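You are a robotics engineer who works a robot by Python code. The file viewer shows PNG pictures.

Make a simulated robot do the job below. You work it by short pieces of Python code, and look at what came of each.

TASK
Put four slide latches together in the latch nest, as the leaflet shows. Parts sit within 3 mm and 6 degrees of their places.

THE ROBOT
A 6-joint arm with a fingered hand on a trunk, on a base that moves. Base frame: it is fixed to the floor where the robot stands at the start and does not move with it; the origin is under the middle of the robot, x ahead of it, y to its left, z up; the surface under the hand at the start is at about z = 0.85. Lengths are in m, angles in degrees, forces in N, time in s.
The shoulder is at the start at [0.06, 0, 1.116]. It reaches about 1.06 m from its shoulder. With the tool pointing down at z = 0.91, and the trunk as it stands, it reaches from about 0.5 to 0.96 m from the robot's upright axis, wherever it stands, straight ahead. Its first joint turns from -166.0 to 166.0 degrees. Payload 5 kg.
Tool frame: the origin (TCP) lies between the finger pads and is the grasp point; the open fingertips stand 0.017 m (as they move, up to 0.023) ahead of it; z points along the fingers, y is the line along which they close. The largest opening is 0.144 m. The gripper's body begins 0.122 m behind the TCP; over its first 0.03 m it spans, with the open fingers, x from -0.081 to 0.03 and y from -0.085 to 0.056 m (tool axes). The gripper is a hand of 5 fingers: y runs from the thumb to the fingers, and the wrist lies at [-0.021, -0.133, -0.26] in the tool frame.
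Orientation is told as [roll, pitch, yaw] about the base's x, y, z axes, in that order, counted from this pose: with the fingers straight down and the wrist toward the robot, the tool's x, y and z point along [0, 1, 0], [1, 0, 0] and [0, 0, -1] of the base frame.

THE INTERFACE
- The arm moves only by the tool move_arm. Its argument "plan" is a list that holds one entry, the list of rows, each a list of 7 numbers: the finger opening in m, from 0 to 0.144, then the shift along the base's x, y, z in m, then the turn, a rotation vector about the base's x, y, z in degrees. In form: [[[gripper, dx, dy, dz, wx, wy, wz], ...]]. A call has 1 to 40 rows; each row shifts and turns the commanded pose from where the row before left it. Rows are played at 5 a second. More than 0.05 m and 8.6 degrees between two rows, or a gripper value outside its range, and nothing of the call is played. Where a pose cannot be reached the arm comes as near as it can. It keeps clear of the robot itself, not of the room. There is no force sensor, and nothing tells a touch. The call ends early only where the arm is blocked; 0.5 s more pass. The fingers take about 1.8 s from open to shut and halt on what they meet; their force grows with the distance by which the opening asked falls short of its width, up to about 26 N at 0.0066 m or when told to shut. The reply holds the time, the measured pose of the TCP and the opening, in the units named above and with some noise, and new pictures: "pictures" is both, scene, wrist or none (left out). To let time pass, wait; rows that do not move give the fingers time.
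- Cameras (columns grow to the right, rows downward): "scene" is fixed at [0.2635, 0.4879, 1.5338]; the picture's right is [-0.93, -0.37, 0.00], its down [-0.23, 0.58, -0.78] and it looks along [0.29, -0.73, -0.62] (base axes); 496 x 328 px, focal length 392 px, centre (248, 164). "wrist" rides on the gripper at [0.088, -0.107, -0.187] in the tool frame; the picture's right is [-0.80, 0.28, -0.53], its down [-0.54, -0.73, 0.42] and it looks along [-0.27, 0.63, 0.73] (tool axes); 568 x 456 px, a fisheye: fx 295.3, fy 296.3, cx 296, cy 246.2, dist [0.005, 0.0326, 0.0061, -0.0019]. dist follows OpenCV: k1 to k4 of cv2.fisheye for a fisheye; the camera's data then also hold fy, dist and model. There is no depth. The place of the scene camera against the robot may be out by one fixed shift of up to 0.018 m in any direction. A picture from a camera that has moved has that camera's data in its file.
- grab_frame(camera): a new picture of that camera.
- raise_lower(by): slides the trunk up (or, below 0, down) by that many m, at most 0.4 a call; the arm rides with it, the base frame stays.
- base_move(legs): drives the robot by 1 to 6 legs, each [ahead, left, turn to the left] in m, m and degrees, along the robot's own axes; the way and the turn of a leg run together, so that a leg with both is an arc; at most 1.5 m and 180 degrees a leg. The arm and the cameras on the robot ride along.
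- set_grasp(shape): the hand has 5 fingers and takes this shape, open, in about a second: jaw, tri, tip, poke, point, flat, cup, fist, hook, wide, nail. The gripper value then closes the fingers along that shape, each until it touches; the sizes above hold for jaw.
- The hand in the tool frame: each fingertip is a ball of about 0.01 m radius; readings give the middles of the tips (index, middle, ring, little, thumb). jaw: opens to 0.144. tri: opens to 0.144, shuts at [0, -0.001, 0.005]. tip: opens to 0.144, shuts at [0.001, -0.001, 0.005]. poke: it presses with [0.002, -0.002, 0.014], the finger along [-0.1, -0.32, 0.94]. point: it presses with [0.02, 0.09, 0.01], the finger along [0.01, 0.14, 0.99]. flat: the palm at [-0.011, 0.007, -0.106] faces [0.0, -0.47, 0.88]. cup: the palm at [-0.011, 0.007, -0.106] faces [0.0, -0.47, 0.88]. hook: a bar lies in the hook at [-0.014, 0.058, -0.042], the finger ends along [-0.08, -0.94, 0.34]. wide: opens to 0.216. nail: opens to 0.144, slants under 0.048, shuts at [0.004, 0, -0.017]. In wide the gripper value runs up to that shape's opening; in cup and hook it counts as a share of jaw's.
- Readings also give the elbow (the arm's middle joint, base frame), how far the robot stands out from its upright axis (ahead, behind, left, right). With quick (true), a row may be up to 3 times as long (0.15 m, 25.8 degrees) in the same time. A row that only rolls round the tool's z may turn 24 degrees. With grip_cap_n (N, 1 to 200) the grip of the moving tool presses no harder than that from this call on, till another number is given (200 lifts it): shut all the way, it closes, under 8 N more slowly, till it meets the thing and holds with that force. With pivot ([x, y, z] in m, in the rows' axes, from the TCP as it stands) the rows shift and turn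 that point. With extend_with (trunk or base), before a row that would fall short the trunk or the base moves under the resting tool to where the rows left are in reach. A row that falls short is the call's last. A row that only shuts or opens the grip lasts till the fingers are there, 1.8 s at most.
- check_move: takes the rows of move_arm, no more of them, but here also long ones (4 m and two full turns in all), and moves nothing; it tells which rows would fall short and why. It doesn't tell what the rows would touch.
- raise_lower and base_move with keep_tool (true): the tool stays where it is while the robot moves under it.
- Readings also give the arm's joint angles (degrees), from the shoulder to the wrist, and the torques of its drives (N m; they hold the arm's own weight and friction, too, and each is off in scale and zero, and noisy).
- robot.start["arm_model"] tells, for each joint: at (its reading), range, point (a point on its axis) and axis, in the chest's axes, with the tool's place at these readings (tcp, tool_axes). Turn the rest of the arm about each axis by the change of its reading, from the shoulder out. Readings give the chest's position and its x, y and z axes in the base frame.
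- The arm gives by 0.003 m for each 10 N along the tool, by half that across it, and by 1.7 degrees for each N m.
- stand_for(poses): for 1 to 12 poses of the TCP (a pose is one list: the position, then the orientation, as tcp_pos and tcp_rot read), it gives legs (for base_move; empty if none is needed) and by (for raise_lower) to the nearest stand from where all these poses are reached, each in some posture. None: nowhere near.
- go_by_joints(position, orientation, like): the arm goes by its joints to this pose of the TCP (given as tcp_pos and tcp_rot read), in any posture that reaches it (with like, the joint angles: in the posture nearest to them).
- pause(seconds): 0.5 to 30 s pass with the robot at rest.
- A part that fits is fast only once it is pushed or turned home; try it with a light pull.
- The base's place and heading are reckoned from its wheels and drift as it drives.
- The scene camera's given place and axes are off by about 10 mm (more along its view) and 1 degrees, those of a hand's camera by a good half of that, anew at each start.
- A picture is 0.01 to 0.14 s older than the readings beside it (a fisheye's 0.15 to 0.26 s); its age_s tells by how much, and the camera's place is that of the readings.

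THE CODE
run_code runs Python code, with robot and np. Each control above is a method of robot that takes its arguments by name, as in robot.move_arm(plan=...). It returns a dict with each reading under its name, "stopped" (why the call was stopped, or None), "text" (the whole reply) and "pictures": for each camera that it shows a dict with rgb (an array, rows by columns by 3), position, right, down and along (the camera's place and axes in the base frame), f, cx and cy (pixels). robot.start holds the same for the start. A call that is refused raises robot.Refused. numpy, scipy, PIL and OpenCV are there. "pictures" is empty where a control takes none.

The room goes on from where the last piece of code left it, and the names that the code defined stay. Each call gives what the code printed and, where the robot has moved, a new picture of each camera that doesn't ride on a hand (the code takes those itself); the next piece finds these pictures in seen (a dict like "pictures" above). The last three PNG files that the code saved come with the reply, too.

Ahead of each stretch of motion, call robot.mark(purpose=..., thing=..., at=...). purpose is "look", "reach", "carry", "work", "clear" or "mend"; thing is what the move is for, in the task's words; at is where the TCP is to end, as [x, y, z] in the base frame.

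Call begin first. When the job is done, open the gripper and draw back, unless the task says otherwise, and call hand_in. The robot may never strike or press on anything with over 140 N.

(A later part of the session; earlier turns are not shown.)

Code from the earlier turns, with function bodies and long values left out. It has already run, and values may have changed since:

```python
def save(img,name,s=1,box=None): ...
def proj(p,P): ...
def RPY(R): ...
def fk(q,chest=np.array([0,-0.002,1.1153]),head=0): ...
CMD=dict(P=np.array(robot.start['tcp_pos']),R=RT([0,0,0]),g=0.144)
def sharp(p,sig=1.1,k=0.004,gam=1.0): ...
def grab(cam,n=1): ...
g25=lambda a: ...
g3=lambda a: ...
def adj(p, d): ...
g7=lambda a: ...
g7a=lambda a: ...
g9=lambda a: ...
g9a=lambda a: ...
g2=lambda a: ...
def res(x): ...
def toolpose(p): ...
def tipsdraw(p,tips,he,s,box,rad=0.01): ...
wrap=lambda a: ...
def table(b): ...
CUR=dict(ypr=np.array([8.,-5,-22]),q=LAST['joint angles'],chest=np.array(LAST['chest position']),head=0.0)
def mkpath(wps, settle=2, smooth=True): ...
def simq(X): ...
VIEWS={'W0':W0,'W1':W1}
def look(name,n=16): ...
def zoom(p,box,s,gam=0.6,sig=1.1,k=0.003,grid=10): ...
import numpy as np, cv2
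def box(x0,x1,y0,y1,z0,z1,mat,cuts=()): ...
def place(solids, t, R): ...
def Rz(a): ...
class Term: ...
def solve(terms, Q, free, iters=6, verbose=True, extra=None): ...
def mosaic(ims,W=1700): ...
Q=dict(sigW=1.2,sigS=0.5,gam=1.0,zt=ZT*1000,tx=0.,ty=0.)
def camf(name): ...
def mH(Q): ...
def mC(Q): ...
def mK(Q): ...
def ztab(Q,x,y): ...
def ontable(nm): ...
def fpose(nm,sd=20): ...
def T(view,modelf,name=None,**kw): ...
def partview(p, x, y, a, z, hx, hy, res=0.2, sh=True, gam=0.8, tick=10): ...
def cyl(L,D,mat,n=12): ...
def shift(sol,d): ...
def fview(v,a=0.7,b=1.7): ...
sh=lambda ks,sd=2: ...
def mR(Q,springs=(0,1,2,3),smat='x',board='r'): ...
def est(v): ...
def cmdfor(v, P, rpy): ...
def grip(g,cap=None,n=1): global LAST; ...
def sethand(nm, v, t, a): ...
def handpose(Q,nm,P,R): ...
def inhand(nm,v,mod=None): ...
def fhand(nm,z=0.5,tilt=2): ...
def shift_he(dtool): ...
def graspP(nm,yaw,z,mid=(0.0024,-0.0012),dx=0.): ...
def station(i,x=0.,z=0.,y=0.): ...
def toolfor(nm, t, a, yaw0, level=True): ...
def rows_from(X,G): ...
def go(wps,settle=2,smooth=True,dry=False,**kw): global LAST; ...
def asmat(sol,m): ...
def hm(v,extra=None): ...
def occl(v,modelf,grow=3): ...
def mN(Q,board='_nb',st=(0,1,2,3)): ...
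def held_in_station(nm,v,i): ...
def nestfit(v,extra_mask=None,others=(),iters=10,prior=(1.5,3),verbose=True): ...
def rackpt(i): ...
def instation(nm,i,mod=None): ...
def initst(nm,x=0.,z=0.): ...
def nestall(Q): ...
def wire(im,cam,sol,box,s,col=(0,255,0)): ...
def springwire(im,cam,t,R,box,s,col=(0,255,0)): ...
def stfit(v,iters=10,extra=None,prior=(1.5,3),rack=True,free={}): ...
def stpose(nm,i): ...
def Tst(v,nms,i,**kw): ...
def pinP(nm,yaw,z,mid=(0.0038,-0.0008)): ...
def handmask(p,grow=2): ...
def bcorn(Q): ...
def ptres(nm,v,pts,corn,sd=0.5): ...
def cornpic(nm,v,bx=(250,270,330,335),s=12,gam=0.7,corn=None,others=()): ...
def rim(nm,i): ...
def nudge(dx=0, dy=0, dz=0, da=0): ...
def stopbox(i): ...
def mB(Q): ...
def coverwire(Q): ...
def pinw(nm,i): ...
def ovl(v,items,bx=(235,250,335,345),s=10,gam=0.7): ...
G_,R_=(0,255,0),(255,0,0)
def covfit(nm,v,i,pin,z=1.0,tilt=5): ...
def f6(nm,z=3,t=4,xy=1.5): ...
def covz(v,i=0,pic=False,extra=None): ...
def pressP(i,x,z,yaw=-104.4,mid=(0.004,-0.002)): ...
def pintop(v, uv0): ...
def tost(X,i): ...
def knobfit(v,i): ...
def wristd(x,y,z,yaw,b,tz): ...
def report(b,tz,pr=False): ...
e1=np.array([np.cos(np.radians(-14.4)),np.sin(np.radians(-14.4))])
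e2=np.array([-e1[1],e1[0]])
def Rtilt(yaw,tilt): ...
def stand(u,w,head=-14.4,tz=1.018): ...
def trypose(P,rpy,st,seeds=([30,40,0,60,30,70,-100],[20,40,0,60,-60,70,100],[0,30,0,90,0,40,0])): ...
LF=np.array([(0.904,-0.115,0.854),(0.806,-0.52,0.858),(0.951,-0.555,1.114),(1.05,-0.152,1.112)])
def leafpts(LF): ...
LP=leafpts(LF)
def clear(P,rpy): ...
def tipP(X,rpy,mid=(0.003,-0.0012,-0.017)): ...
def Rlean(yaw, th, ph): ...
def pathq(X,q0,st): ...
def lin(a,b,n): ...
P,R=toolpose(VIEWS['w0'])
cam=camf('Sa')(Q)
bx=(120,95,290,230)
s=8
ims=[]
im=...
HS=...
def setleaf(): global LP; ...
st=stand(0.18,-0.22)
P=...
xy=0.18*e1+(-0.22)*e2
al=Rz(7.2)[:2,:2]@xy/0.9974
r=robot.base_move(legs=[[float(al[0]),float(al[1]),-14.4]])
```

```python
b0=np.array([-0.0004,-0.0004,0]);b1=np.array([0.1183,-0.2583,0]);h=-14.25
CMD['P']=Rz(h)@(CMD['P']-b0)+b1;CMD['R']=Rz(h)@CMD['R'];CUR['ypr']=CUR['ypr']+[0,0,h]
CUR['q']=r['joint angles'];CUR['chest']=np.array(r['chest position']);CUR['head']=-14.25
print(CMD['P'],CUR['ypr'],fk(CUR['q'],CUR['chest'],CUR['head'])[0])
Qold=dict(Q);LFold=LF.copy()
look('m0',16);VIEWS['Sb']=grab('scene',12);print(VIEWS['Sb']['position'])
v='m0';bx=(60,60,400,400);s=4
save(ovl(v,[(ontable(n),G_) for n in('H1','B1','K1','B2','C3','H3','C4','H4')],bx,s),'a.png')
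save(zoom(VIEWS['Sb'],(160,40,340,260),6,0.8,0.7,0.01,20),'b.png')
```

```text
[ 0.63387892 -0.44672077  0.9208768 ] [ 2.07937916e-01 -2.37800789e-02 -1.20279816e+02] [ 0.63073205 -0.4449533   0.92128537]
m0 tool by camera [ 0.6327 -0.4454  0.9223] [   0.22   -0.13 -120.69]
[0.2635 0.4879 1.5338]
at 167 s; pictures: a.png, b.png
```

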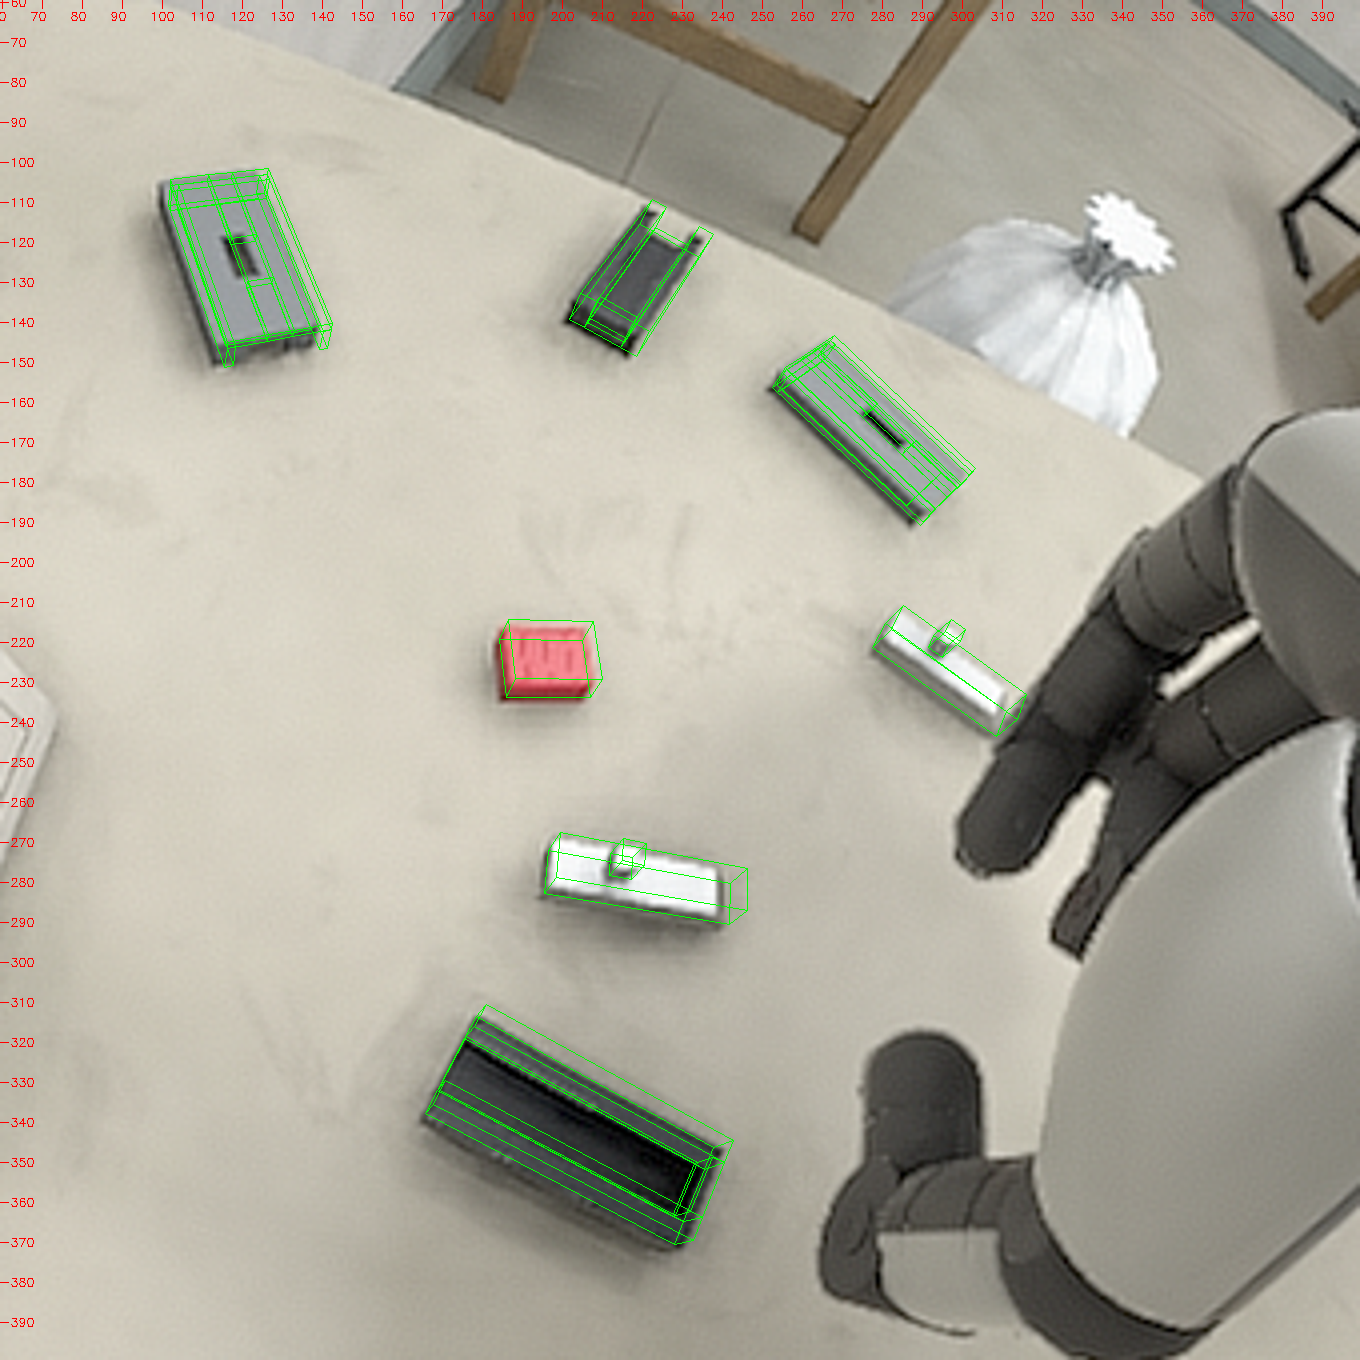

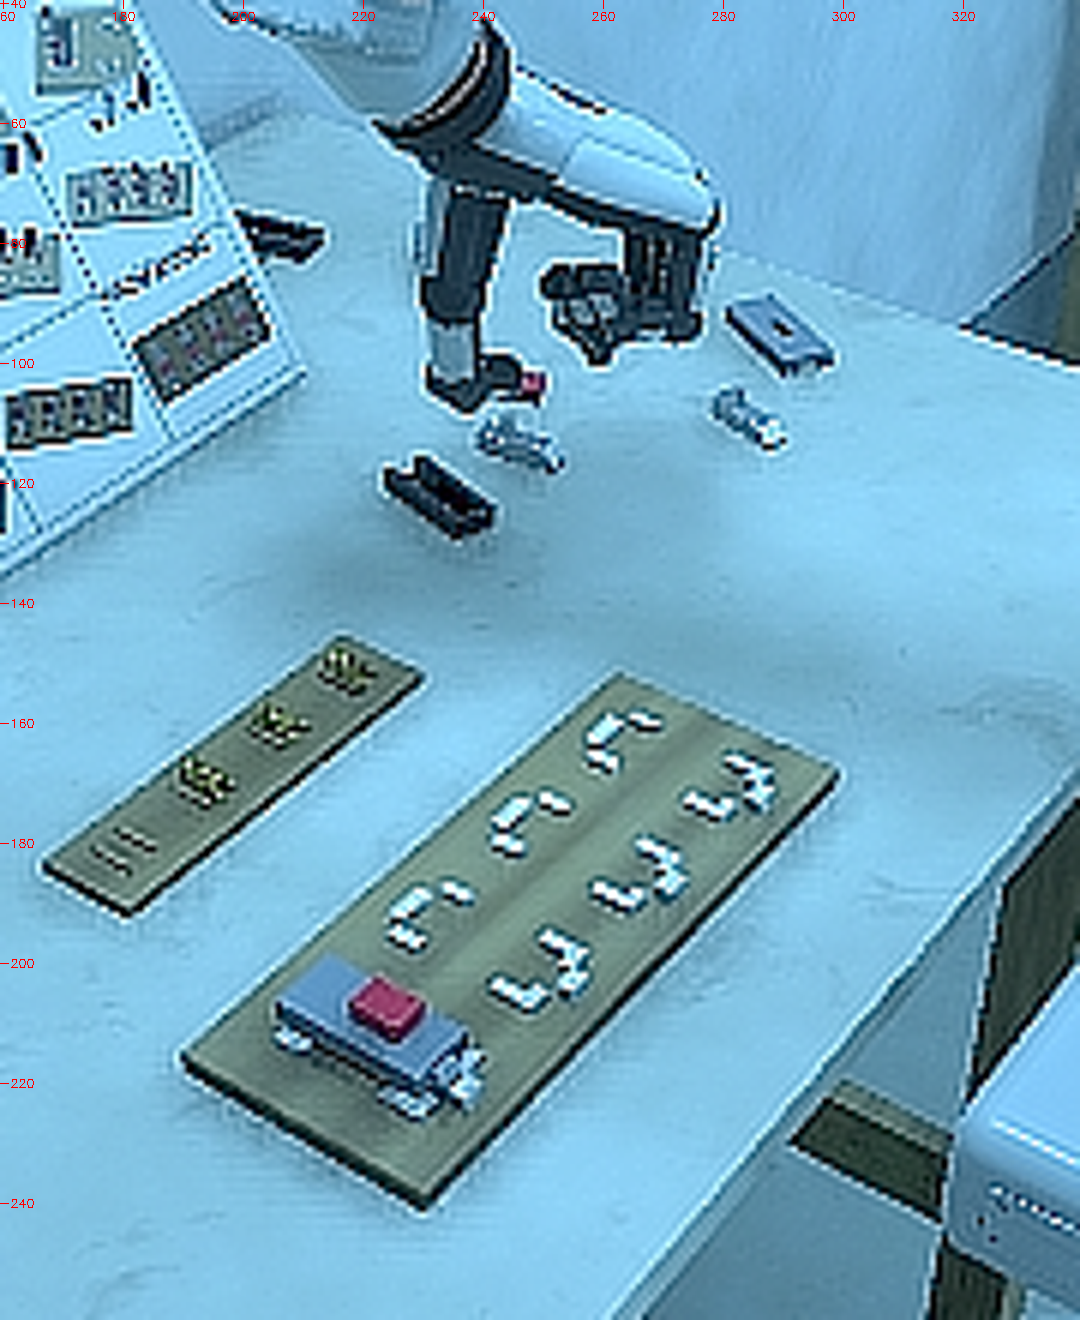

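```python
v='m0';camf(v);nms=['H1','B1','K1','B2','C3','H3','C4']
ts=[T(v,ontable(n),n,margin=4) for n in nms]
F={}
for n in nms:F.update(fpose(n,8))
solve(ts,Q,{**F,**fview(v,0.7,1.7)},iters=12)
for n in nms:print(n,[round(Q[n+k]-Qold[n+k],2) for k in 'xya'])
print(est(v)[0],RPY(est(v)[1]))
save(mosaic([t.pic(5) for t in ts],1480),'a.png')
```

```text
H1x=687.17(0.19) H1y=-426.43(0.19) H1a=-30.05(0.11) B1x=665.02(0.18) B1y=-486.65(0.18) B1a=172.11(0.17) K1x=687.67(0.19) K1y=-545.72(0.20) K1a=6.42(0.50) B2x=561.85(0.21) B2y=-558.22(0.20) B2a=147.20(0.27) C3x=574.35(0.22) C3y=-653.76(0.20) C3a=136.75(0.13) H3x=658.26(0.22) H3y=-699.38(0.25) H3a=-113.55(0.14) C4x=787.32(0.20) C4y=-668.04(0.26) C4a=116.51(0.14) m0.0=2.74(0.19) m0.1=0.16(0.20) m0.2=0.62(0.14) m0.3=-0.23(0.41) m0.4=-0.66(0.46) m0.5=1.15(0.48)
it 12 rms [('m0:H1', 2.6), ('m0:B1', 8.9), ('m0:K1', 5.3), ('m0:B2', 5.5), ('m0:C3', 3.3), ('m0:H3', 7.8), ('m0:C4', 7.5)]
H1 [np.float64(-0.96), np.float64(2.5), np.float64(0.33)]
B1 [np.float64(-1.18), np.float64(1.86), np.float64(-0.28)]
K1 [np.float64(-1.16), np.float64(1.92), np.float64(-0.14)]
B2 [np.float64(-0.85), np.float64(2.32), np.float64(-0.52)]
C3 [np.float64(0.52), np.float64(2.1), np.float64(-0.11)]
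H3 [np.float64(-0.18), np.float64(2.27), np.float64(-0.11)]
C4 [np.float64(0.77), np.float64(1.13), np.float64(0.27)]
[ 0.62993503 -0.44511037  0.92335263] [   0.15899993   -0.13951147 -120.64728302]
at 167 s; pictures: none, as the robot has not moved
```

```python
MID=(0.0035,-0.0012)
yaw=Q['H1a']-90
P,rp=cmdfor('m0',graspP('H1',yaw,0.8462,MID),[0,0,yaw]);print(P,rp)
robot.mark(purpose='reach',thing='housing for latch 2',at=[float(x) for x in P])
go([(P+[0,0,0.035],rp,0.040,0.025),(P+[0,0,0.008],rp,None,0.014),(P,rp,None,0.005)],settle=2)
look('h1a',10);v='h1a';camf(v)
ts=[T(v,ontable(n),n,margin=4) for n in ('H1','B1','K1','B2','C3','H3')]
solve(ts,Q,fview(v,2,2.5),iters=12);print(est(v)[0],RPY(est(v)[1]),graspP('H1',yaw,0.8462,MID))
save(ovl(v,[(ontable('H1'),G_)],(220,230,370,380),8),'a.png')
```

```text
[ 0.68748669 -0.42732452  0.84372417] [ 4.89379809e-02  1.15731393e-01 -1.19684904e+02]
t 169.2 cmd [ 0.6875 -0.4273  0.8437] tcp [0.685, -0.4284, 0.8455] [0.1, -0.3, -120.1] open 0.0389 tips [0.0026, 0.0305, -0.0164] [0.0018, -0.031, -0.018] tq [-1.82, -27.75, -0.54, -15.23, -1.6, 0.74, -0.53] None
h1a tool by camera [ 0.6866 -0.4271  0.8452] [   0.18   -0.23 -120.17]
h1a.0=1.85(0.14) h1a.1=0.78(0.13) h1a.2=-0.66(0.18) h1a.3=-1.63(0.48) h1a.4=-0.40(0.51) h1a.5=3.27(0.51)
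it 12 rms [('h1a:H1', 3.7), ('h1a:B1', 11.3), ('h1a:K1', 5.5), ('h1a:B2', -1.0), ('h1a:C3', 3.6), ('h1a:H3', 11.9)]
[ 0.68509664 -0.42617582  0.84653183] [ 6.76613235e-02 -2.66896947e-01 -1.19995505e+02] [ 0.6835428  -0.42571411  0.8462    ]
at 169 s; pictures: scene, a.png
```

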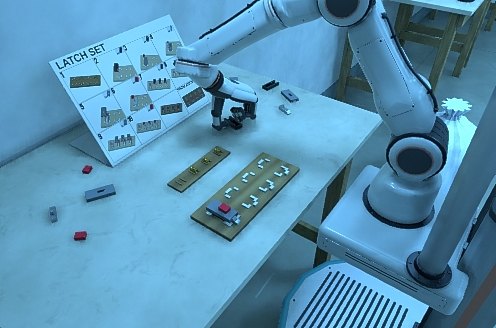

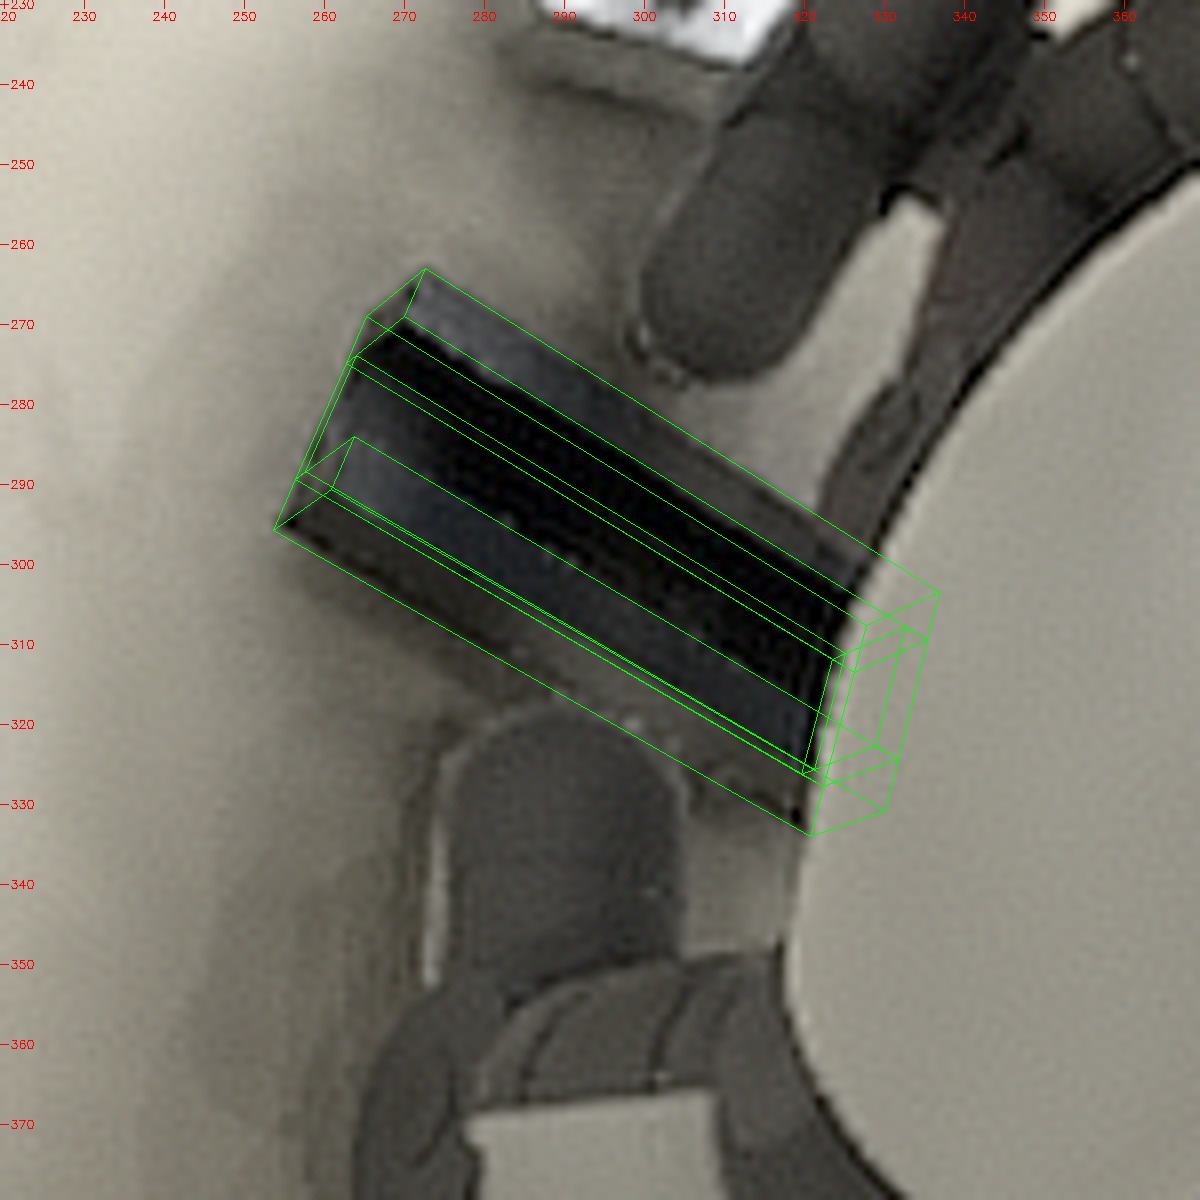

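```python
grip(0,8)
look('h1b',12);v='h1b';camf(v)
for i in range(6):Q[v+'.%d'%i]=Q['h1a.%d'%i]
ts=[T(v,ontable(n),n,margin=4) for n in ('K1','C3','H3','B1')]
solve(ts,Q,fview(v,2,2.5),iters=8)
sethand('H1',v,[Q['H1x'],Q['H1y'],850],Q['H1a'])
t=T(v,inhand('H1',v),'H1',margin=4);solve([t],Q,fhand('H1',0.5,1),iters=12)
save(t.pic(5),'a.png')
def carrypath(Pend,rpend,lift=0.03,mids=()):
    P0=CMD['P'].copy();r0=CUR['ypr'].copy()
    return [(P0+[0,0,0.016],r0,None,0.008),(P0+[0,0,lift],r0,None,0.016)]+[(np.array(p),np.array(r_),None,0.04) for p,r_ in mids]+[(Pend+[0,0,0.015],rpend,None,0.04),(Pend,rpend,None,0.01)]
Pe,re=toolfor('H1',station(1,0,18),Q['Na'],75.6);print(Pe,re)
def uv3(u,w,z): return np.r_[u*e1+w*e2,z]
wp=carrypath(Pe,re,0.03,[(uv3(0.76,-0.14,0.91),[0,0,-20]),(uv3(0.66,-0.03,0.91),[0,0,45])])
go(wp,dry=True)
```

```text
t 170.9 tcp [0.685, -0.4275, 0.8437] [0.0, -0.2, -120.1] open 0.0217 tips [0.0046, 0.0199, -0.0161] [0.0027, -0.0236, -0.0184] tq [-1.18, -29.61, -0.38, -15.88, -1.64, 0.96, -0.53]
h1b tool by camera [ 0.687  -0.4273  0.8446] [   0.16   -0.17 -120.03]
h1b.0=2.37(0.16) h1b.1=1.11(0.14) h1b.2=-1.05(0.18) h1b.3=-0.93(0.48) h1b.4=0.47(0.55) h1b.5=0.35(0.50)
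it 8 rms [('h1b:K1', 5.1), ('h1b:C3', 3.9), ('h1b:H3', 12.1), ('h1b:B1', 10.9)]
H1hx=-0.87(0.32) H1hy=1.73(0.20) H1hz=3.24(0.42) H1ha=90.35(0.41) H1hr=0.33(0.79) H1hp=0.01(0.63)
it 12 rms [('h1b:H1', 3.7)]
[ 0.54043062 -0.12416351  0.87578722] [ 9.76552018e-03 -3.32716805e-01  7.52653861e+01]
rows 39 err 0.0 max step [ 2.  3.  0.  3.  8.  6. 15.] min [ -16.   -5.    0.   96.  -63.   21. -123.] max [ -8.  28.   0. 135.  35.  93. 105.] end [ -16.   -4.    0.  135.   34.   58. -123.]
at 171 s; pictures: scene, a.png
```

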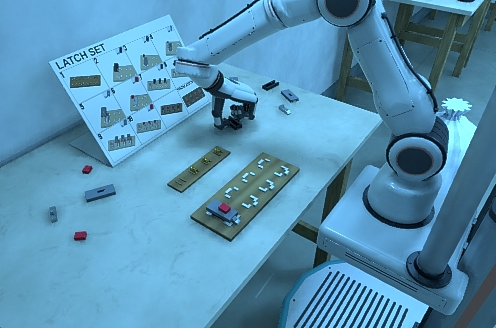

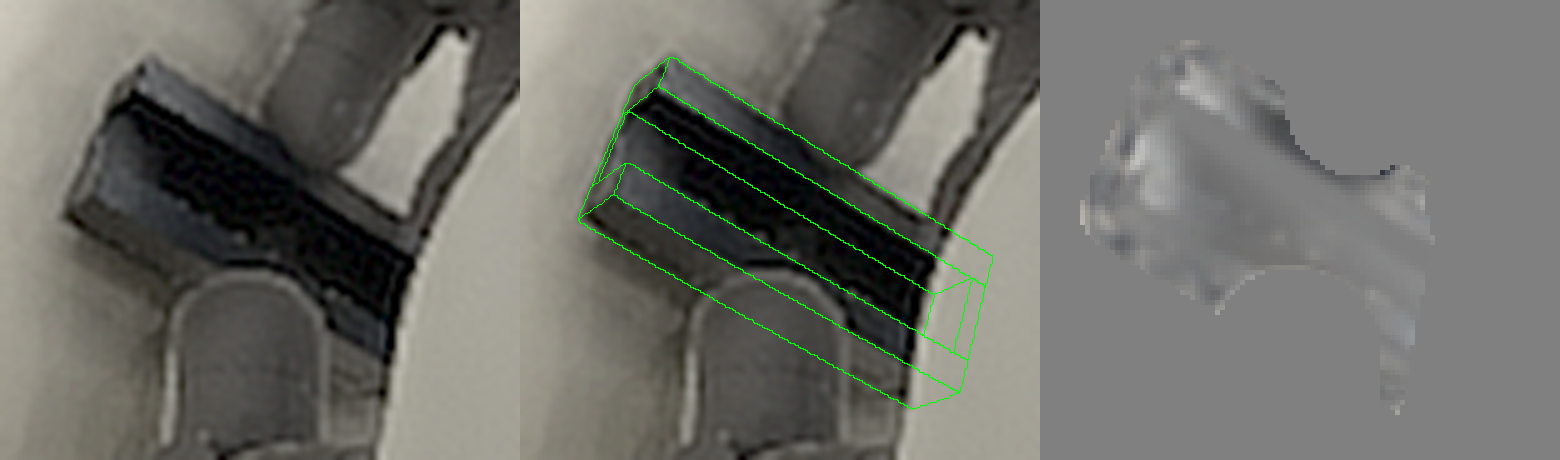

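```python
robot.mark(purpose='carry',thing='housing for latch 2',at=[float(x) for x in toolfor('H1',station(1,0,0),Q['Na'],75.6)[0]])
go(wp,settle=3)
look('h1c',12);v='h1c';camf(v)
save(ovl(v,[(nestall,R_),(ontable('R'),R_),(inhand('H1',v),G_)],(100,110,420,450),4),'a.png')
```

```text
t 179.1 cmd [ 0.5404 -0.1242  0.8758] tcp [0.5363, -0.1236, 0.8764] [-0.1, -0.5, 74.9] open 0.0204 tips [0.0046, 0.0199, -0.0161] [0.0027, -0.0236, -0.0184] tq [-1.38, -15.99, -0.66, -16.46, 1.93, 1.55, -0.46] None
h1c tool by camera [ 0.5386 -0.1259  0.8782] [-0.14 -0.35 74.84]
at 179 s; pictures: scene, a.png
```

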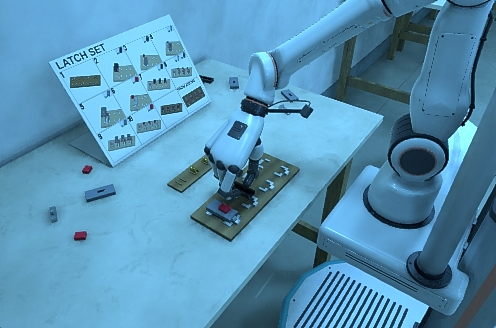

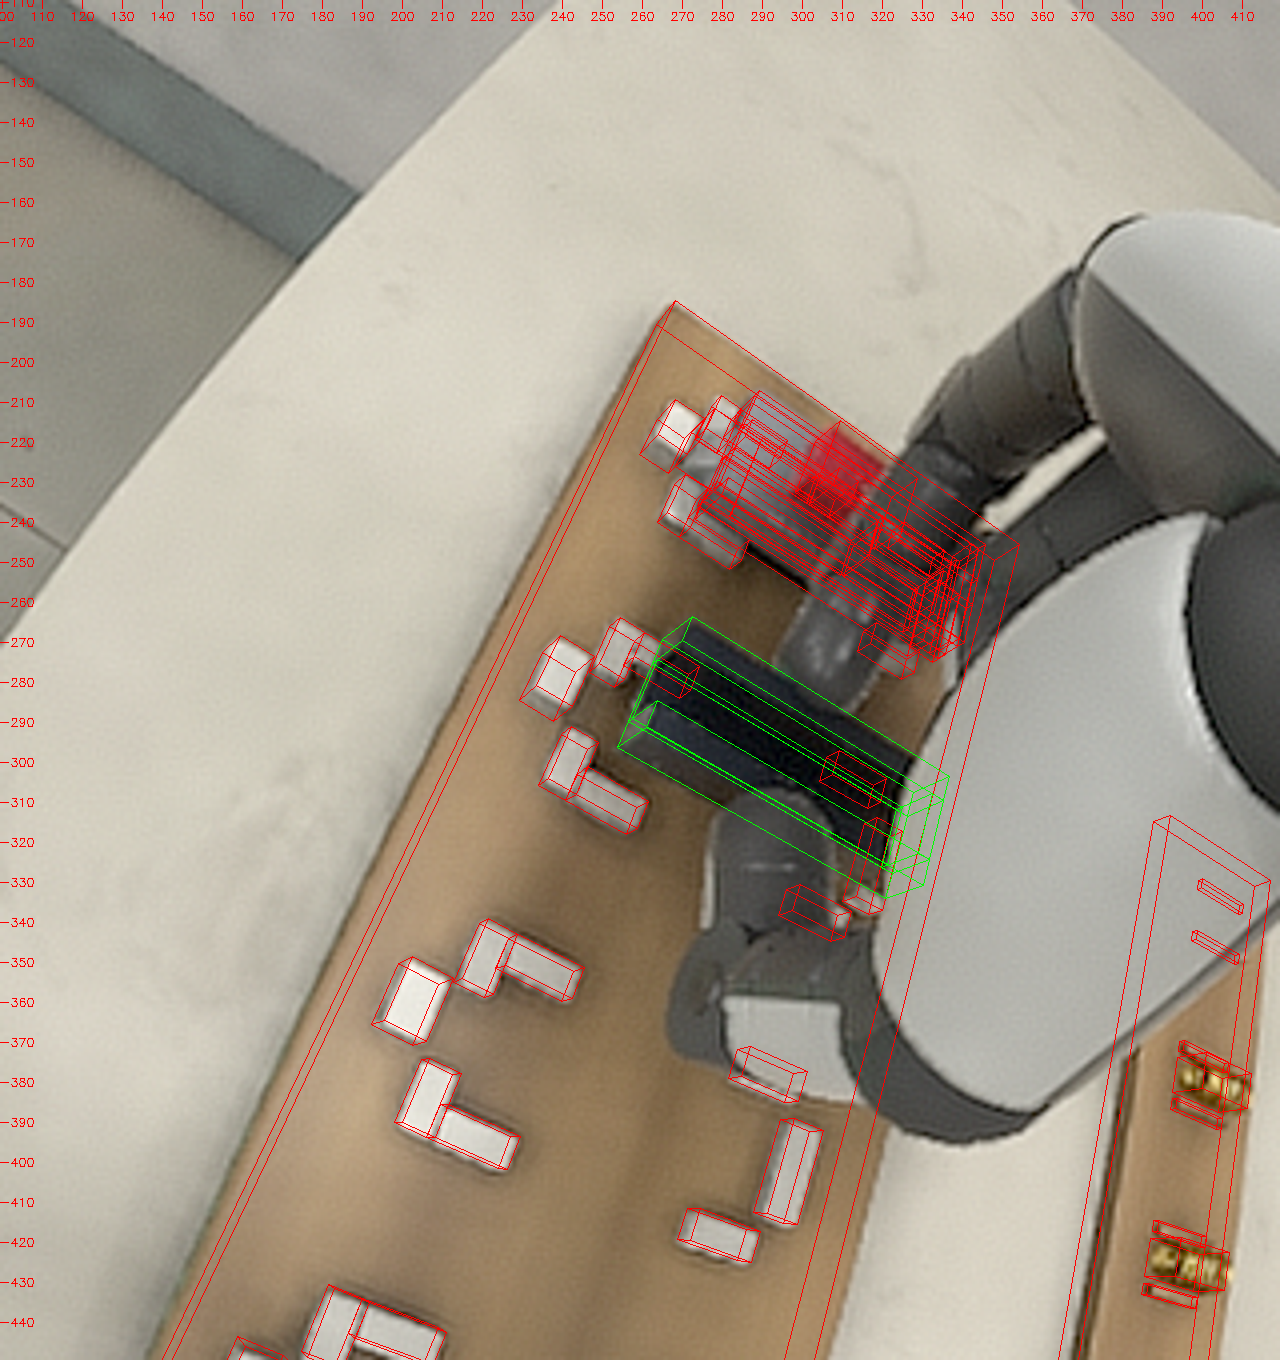

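```python
def heldfit(nm,v,i,z=0.3,tilt=1,pic=True,prior=(2,3)):
    camf(v);ex=occl(v,inhand(nm,v),3);ts=stfit(v,extra=ex,prior=prior)
    def f(Q): return inhand(nm,v)(Q)+place(mN(Q,'_nb',(i,)),np.array([Q['Nx'],Q['Ny'],ztab(Q,Q['Nx'],Q['Ny'])])*1e-3,Rz(Q['Na']))
    t=T(v,f,nm,margin=3);solve([t],Q,fhand(nm,z,tilt),iters=12);d=held_in_station(nm,v,i)
    if pic:save(t.pic(4),'a.png')
    return d
heldfit('H1','h1c',1)
```

```text
h1c.0=1.11(0.09) h1c.1=0.43(0.09) h1c.2=0.76(0.05) h1c.3=-2.36(0.35) h1c.4=1.03(0.34) h1c.5=-2.94(0.24)
it 8 rms [('h1c:N', 5.5), ('h1c:R', 8.4)]
est [ 0.5396 -0.1253  0.878 ] [ 5.000e-02 -4.700e-01  7.482e+01]
H1hx=-1.33(0.26) H1hy=1.75(0.17) H1hz=3.11(0.28) H1ha=90.99(0.32) H1hr=0.60(0.82) H1hp=0.13(0.57)
it 8 rms [('h1c:H1', 4.0)]
part in station 2 xyz [ 0.55  1.8  20.06] rpy [0.13 0.09 0.19]
at 179 s; pictures: a.png
```

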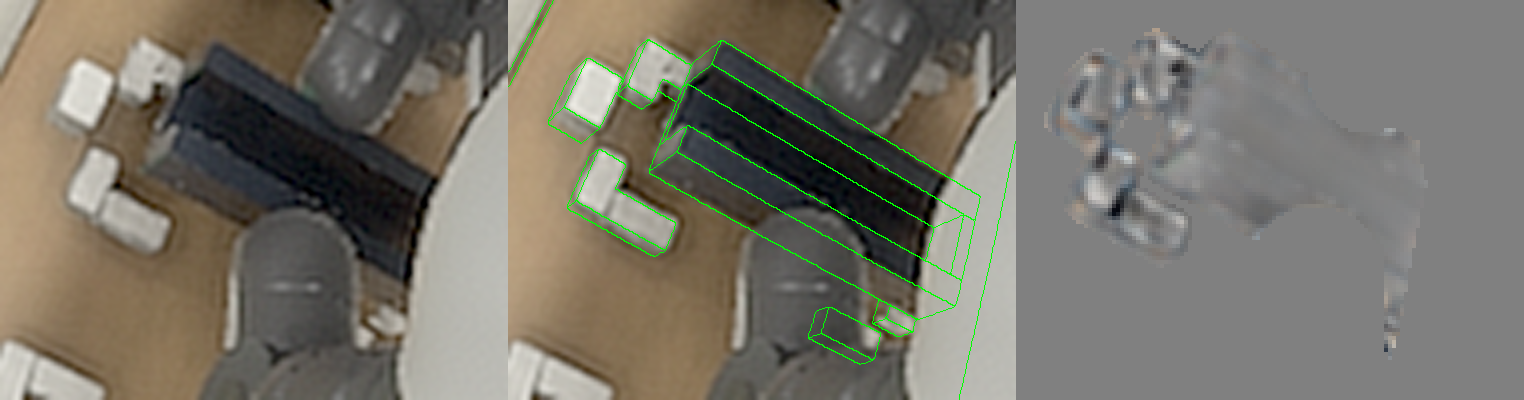

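```python
go([(*nudge(-0.55,-1.8,-13.0),None,0.007)],settle=2)
look('h1d',12)
for i in range(6):Q['h1d.%d'%i]=Q['h1c.%d'%i]
heldfit('H1','h1d',1)
```

```text
t 180.4 cmd [ 0.5414 -0.1226  0.8628] tcp [0.5379, -0.1213, 0.8644] [-0.2, -0.5, 74.9] open 0.0204 tips [0.0046, 0.0199, -0.0161] [0.0027, -0.0236, -0.0184] tq [-1.38, -17.16, 0.22, -16.17, 1.98, 1.53, -0.51] None
h1d tool by camera [ 0.5389 -0.1223  0.8639] [-1.000e-02 -3.900e-01  7.485e+01]
h1d.0=3.20(0.08) h1d.1=1.65(0.08) h1d.2=-0.86(0.05) h1d.3=-1.16(0.35) h1d.4=-0.51(0.33) h1d.5=-1.59(0.25)
it 10 rms [('h1d:N', 5.8), ('h1d:R', 8.0)]
est [ 0.5417 -0.1237  0.8657] [ 4.000e-02 -4.800e-01  7.481e+01]
H1hx=-1.47(0.37) H1hy=1.67(0.22) H1hz=3.13(0.29) H1ha=91.22(0.57) H1hr=0.49(0.89) H1hp=-0.15(0.68)
it 5 rms [('h1d:H1', 4.4)]
part in station 2 xyz [-1.18 -0.17  7.78] rpy [ 0.01 -0.18  0.41]
at 180 s; pictures: scene, a.png
```

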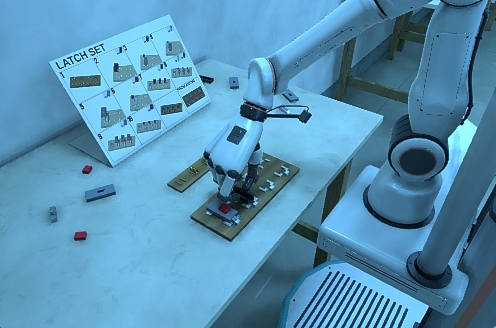

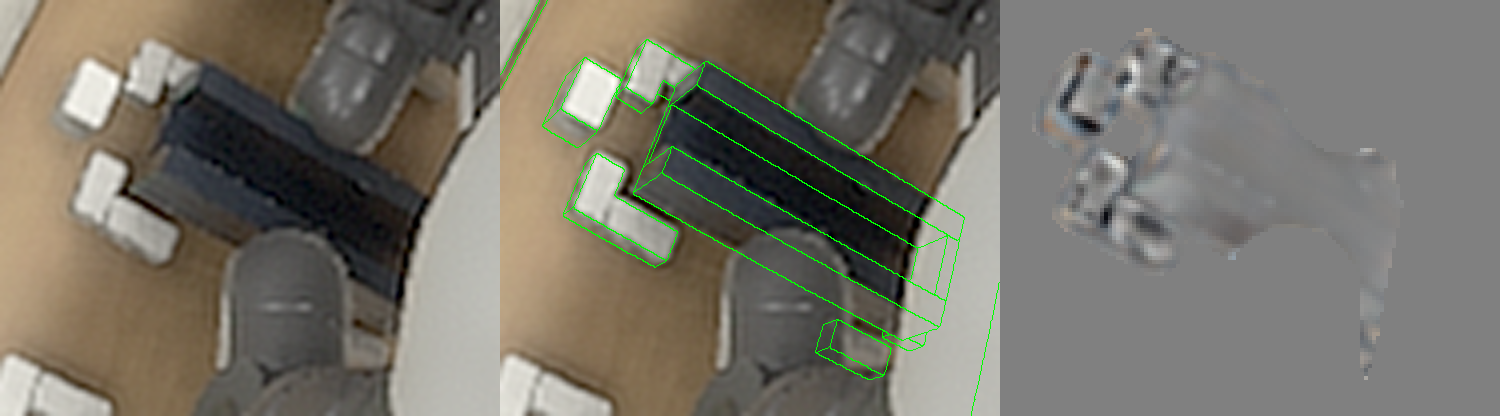

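```python
a=nudge(1.1,0.15,-1.0);b=nudge(1.1,0.15,-8.0)
go([(*a,None,0.002),(*b,None,0.0025)],settle=2)
look('h1e',12)
for i in range(6):Q['h1e.%d'%i]=Q['h1d.%d'%i]
heldfit('H1','h1e',1,z=1,tilt=2)
```

```text
t 182.1 cmd [ 0.5403 -0.1224  0.8548] tcp [0.539, -0.1217, 0.8592] [-0.2, -1.1, 74.8] open 0.0204 tips [0.0046, 0.0199, -0.0161] [0.0027, -0.0236, -0.0184] tq [-1.84, -14.08, -0.42, -15.17, 1.77, 0.89, -0.52] None
h1e tool by camera [ 0.5384 -0.1217  0.8603] [-0.22 -1.08 74.91]
h1e.0=1.85(0.08) h1e.1=2.56(0.08) h1e.2=-0.24(0.05) h1e.3=-2.86(0.34) h1e.4=1.15(0.32) h1e.5=-3.64(0.23)
it 9 rms [('h1e:N', 5.7), ('h1e:R', 7.9)]
est [ 0.5402 -0.1233  0.8603] [ 1.000e-02 -1.230e+00  7.487e+01]
H1hx=-1.00(0.28) H1hy=2.64(0.12) H1hz=3.07(0.54) H1ha=91.22(0.42) H1hr=-1.25(1.16) H1hp=-4.49(0.72)
it 12 rms [('h1e:H1', 4.0)]
part in station 2 xyz [ 1.35 -0.64  2.32] rpy [-2.48 -4.47  0.56]
at 182 s; pictures: scene, a.png
```

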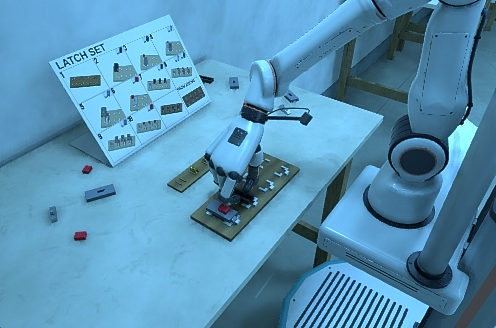

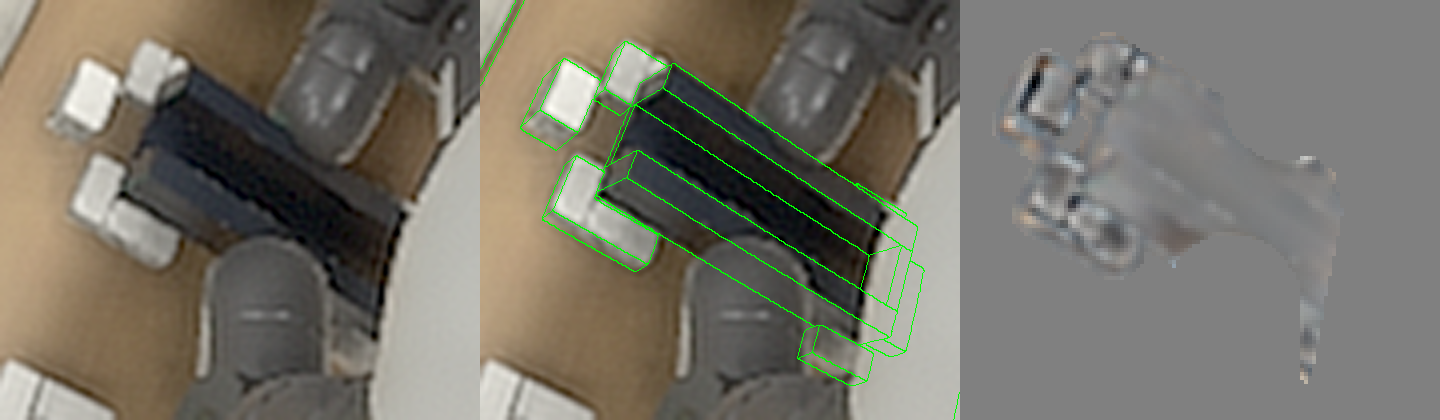

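```python
go([(*nudge(-1.6,0.4,0.6),None,0.001)],settle=2)
look('h1f',12)
for i in range(6):Q['h1f.%d'%i]=Q['h1e.%d'%i]
heldfit('H1','h1f',1,z=1,tilt=4)
```

```text
t 183.4 cmd [ 0.5418 -0.1232  0.8554] tcp [0.5393, -0.1221, 0.8591] [-0.2, -1.0, 74.8] open 0.0205 tips [0.0046, 0.0199, -0.0161] [0.0027, -0.0236, -0.0184] tq [-0.93, -15.37, -0.92, -15.09, 1.36, 0.42, -0.64] None
h1f tool by camera [ 0.5387 -0.1221  0.8601] [-0.18 -0.97 74.9 ]
h1f.0=1.99(0.08) h1f.1=2.44(0.07) h1f.2=-0.29(0.05) h1f.3=-2.79(0.33) h1f.4=1.72(0.32) h1f.5=-4.11(0.23)
it 9 rms [('h1f:N', 5.5), ('h1f:R', 7.9)]
est [ 0.5404 -0.1236  0.8602] [ 0.08 -1.11 74.86]
H1hx=0.23(0.42) H1hy=2.69(0.16) H1hz=2.17(0.60) H1ha=91.57(0.55) H1hr=-2.97(1.63) H1hp=-4.35(0.76)
it 12 rms [('h1f:H1', 4.0)]
part in station 2 xyz [ 1.07 -1.6   1.36] rpy [-4.08 -4.4   0.9 ]
at 183 s; pictures: scene, a.png
```

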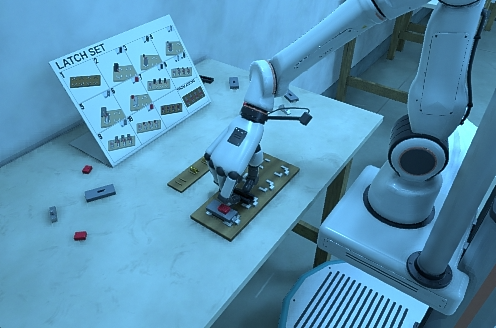

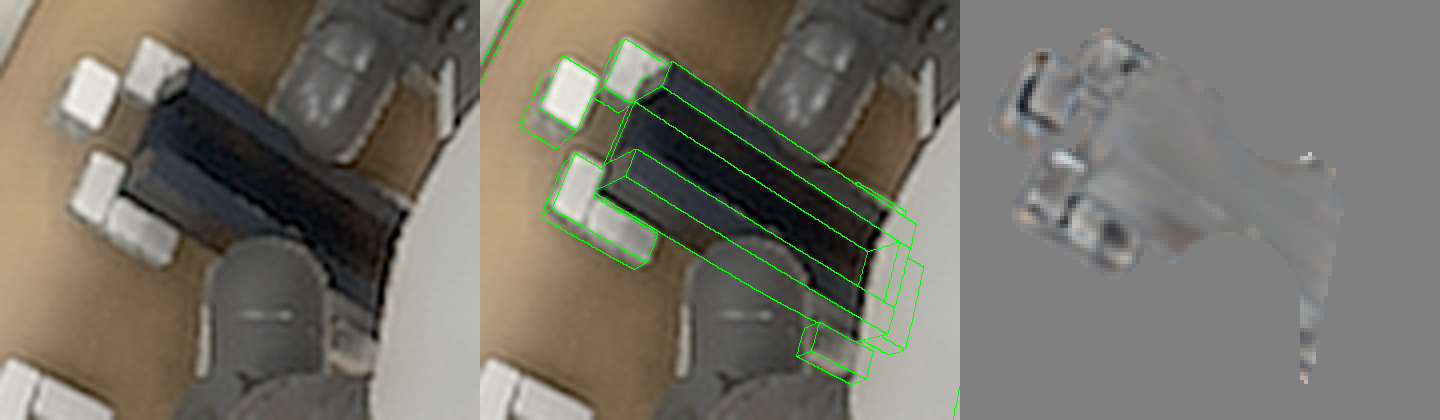

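```python
go([(*nudge(0,0,2.6),None,0.003)],settle=2,smooth=False)
look('h1g',12)
for i in range(6):Q['h1g.%d'%i]=Q['h1f.%d'%i]
Q['H1hr']=0;Q['H1hx']=-1.3;Q['H1hz']=3.1
camf('h1g');v='h1g';stfit(v,extra=occl(v,inhand('H1',v),3),prior=(2,3))
t=T(v,lambda Q:inhand('H1',v)(Q)+place(mN(Q,'_nb',(1,)),np.array([Q['Nx'],Q['Ny'],850])*1e-3,Rz(Q['Na'])),'H1',margin=3)
F=fhand('H1',0.3,4);F['H1hr']=(1.5,0.3,0.5);solve([t],Q,F,iters=12);held_in_station('H1',v,1)
save(mosaic([ovl(w,[],(225,250,335,350),6,0.55) for w in('h1d','h1f','h1g')]+[ovl(v,[(inhand('H1',v),G_),(stopbox(1),R_)],(225,250,335,350),6,0.55)],1400),'a.png')
```

```text
t 184.4 cmd [ 0.5418 -0.1232  0.858 ] tcp [0.5386, -0.1231, 0.859] [-0.2, -0.5, 75.0] open 0.02 tips [0.0046, 0.0199, -0.0161] [0.0027, -0.0236, -0.0184] tq [-1.6, -15.44, -0.38, -16.54, 1.52, 1.11, -0.49] None
h1g tool by camera [ 0.5399 -0.1225  0.86  ] [-0.16 -0.64 74.95]
h1g.0=1.36(0.07) h1g.1=1.76(0.08) h1g.2=-1.08(0.05) h1g.3=-2.70(0.34) h1g.4=-0.13(0.30) h1g.5=-2.26(0.23)
it 10 rms [('h1g:N', 5.6), ('h1g:R', 8.1)]
est [ 0.541  -0.1239  0.8608] [-4.000e-02 -8.000e-01  7.493e+01]
H1hx=-1.14(0.32) H1hy=3.55(0.25) H1hz=2.96(0.28) H1ha=92.06(0.54) H1hr=0.03(0.47) H1hp=-6.61(0.77)
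it 12 rms [('h1g:H1', 4.2)]
part in station 2 xyz [ 1.37 -0.09  2.75] rpy [-0.78 -6.54  1.47]
at 185 s; pictures: scene, a.png
```

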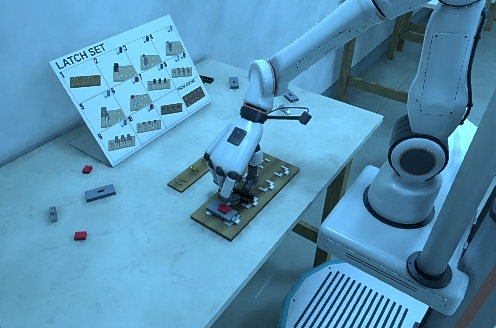

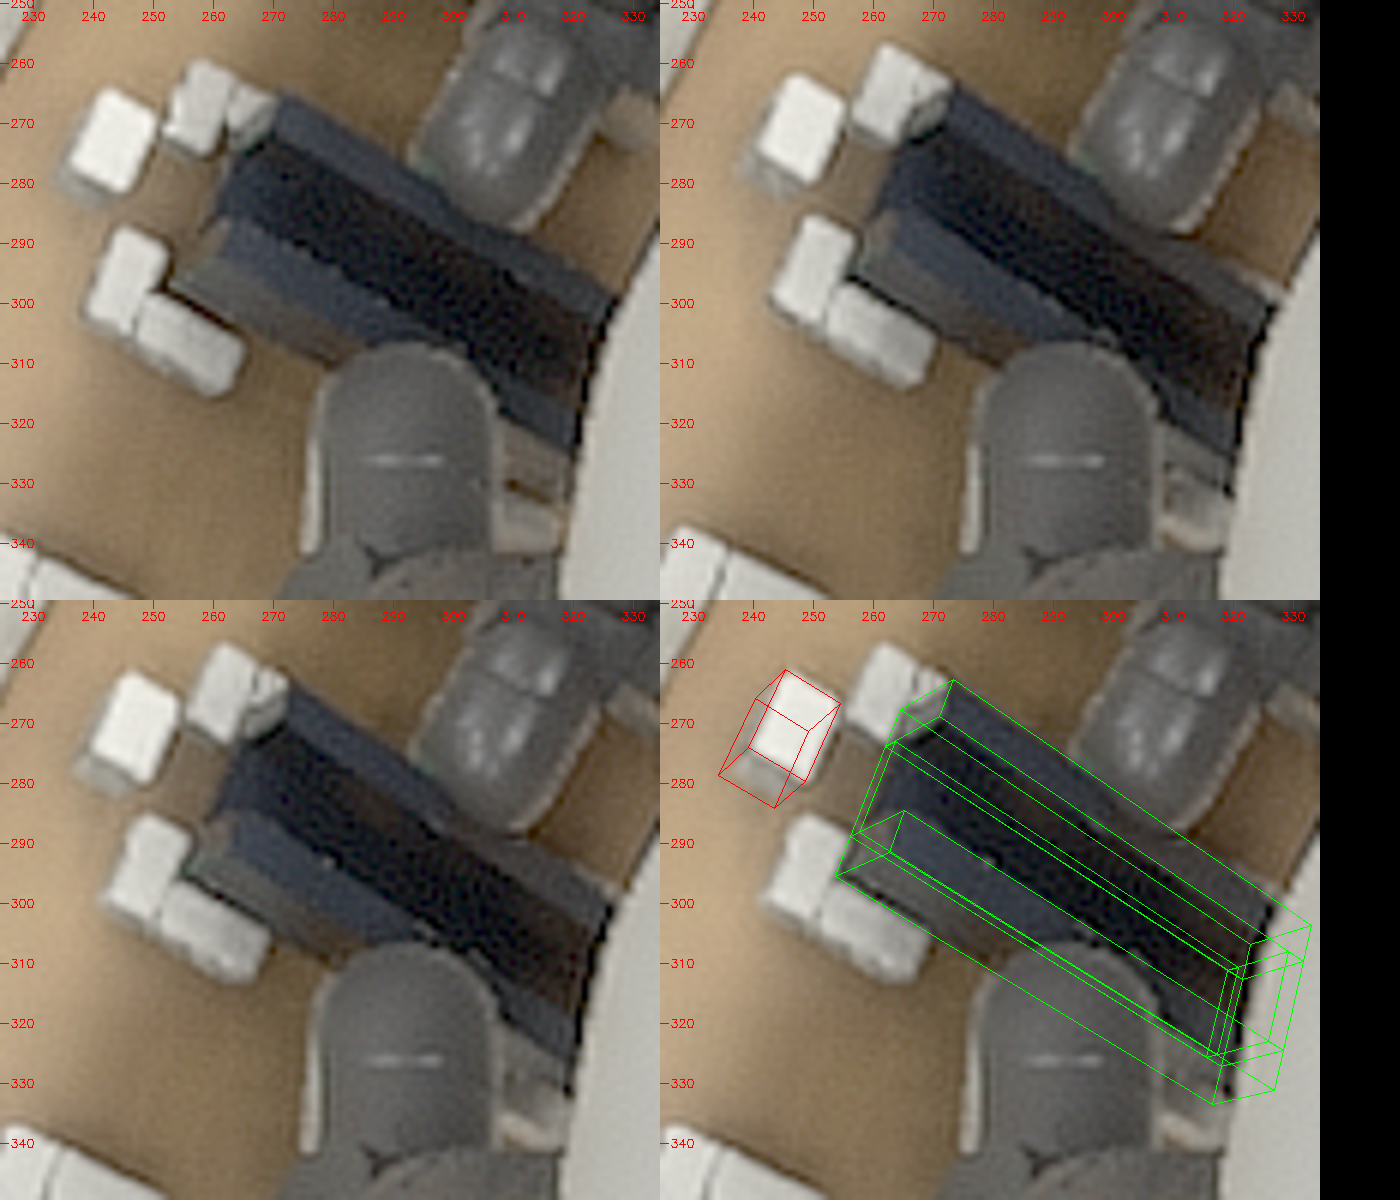

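```python
a=nudge(-1.2,0.6,0.0);b=nudge(-1.2,0.6,-3.0)
go([(*a,None,0.002),(*a,None,0.002),(*b,None,0.0015)],settle=2,smooth=False)
look('h1h',12);v='h1h'
for i in range(6):Q['h1h.%d'%i]=Q['h1g.%d'%i]
Q['H1hp']=-2;Q['H1hy']=2;Q['H1ha']=91
camf(v);stfit(v,extra=occl(v,inhand('H1',v),3),prior=(2,3))
t=T(v,lambda Q:inhand('H1',v)(Q)+place(mN(Q,'_nb',(1,)),np.array([Q['Nx'],Q['Ny'],850])*1e-3,Rz(Q['Na'])),'H1',margin=3)
F=fhand('H1',0.3,4);F['H1hr']=(1.5,0.3,0.5);solve([t],Q,F,iters=12);held_in_station('H1',v,1)
save(mosaic([ovl(v,[],(225,250,335,350),6,0.55),ovl(v,[(inhand('H1',v),G_),(stopbox(1),R_)],(225,250,335,350),6,0.55)],1400),'a.png')
```

```text
t 185.8 cmd [ 0.5428 -0.1241  0.855 ] tcp [0.5396, -0.1225, 0.858] [-0.2, -1.1, 74.8] open 0.0209 tips [0.0046, 0.0199, -0.0161] [0.0027, -0.0236, -0.0184] tq [-0.97, -15.68, -0.16, -15.82, 1.41, 0.09, -0.58] None
h1h tool by camera [ 0.5411 -0.1241  0.8584] [-0.13 -1.05 74.88]
h1h.0=2.32(0.08) h1h.1=0.61(0.07) h1h.2=-1.00(0.05) h1h.3=-2.28(0.33) h1h.4=1.98(0.32) h1h.5=-2.67(0.23)
it 9 rms [('h1h:N', 5.4), ('h1h:R', 7.8)]
est [ 0.5422 -0.1246  0.8599] [ 0.09 -1.13 74.88]
H1hx=-0.95(0.31) H1hy=3.27(0.29) H1hz=2.89(0.29) H1ha=91.15(0.59) H1hr=0.16(0.48) H1hp=-4.13(0.96)
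it 9 rms [('h1h:H1', 4.4)]
part in station 2 xyz [-0.24  0.04  1.78] rpy [-0.97 -4.19  0.5 ]
at 186 s; pictures: scene, a.png
```

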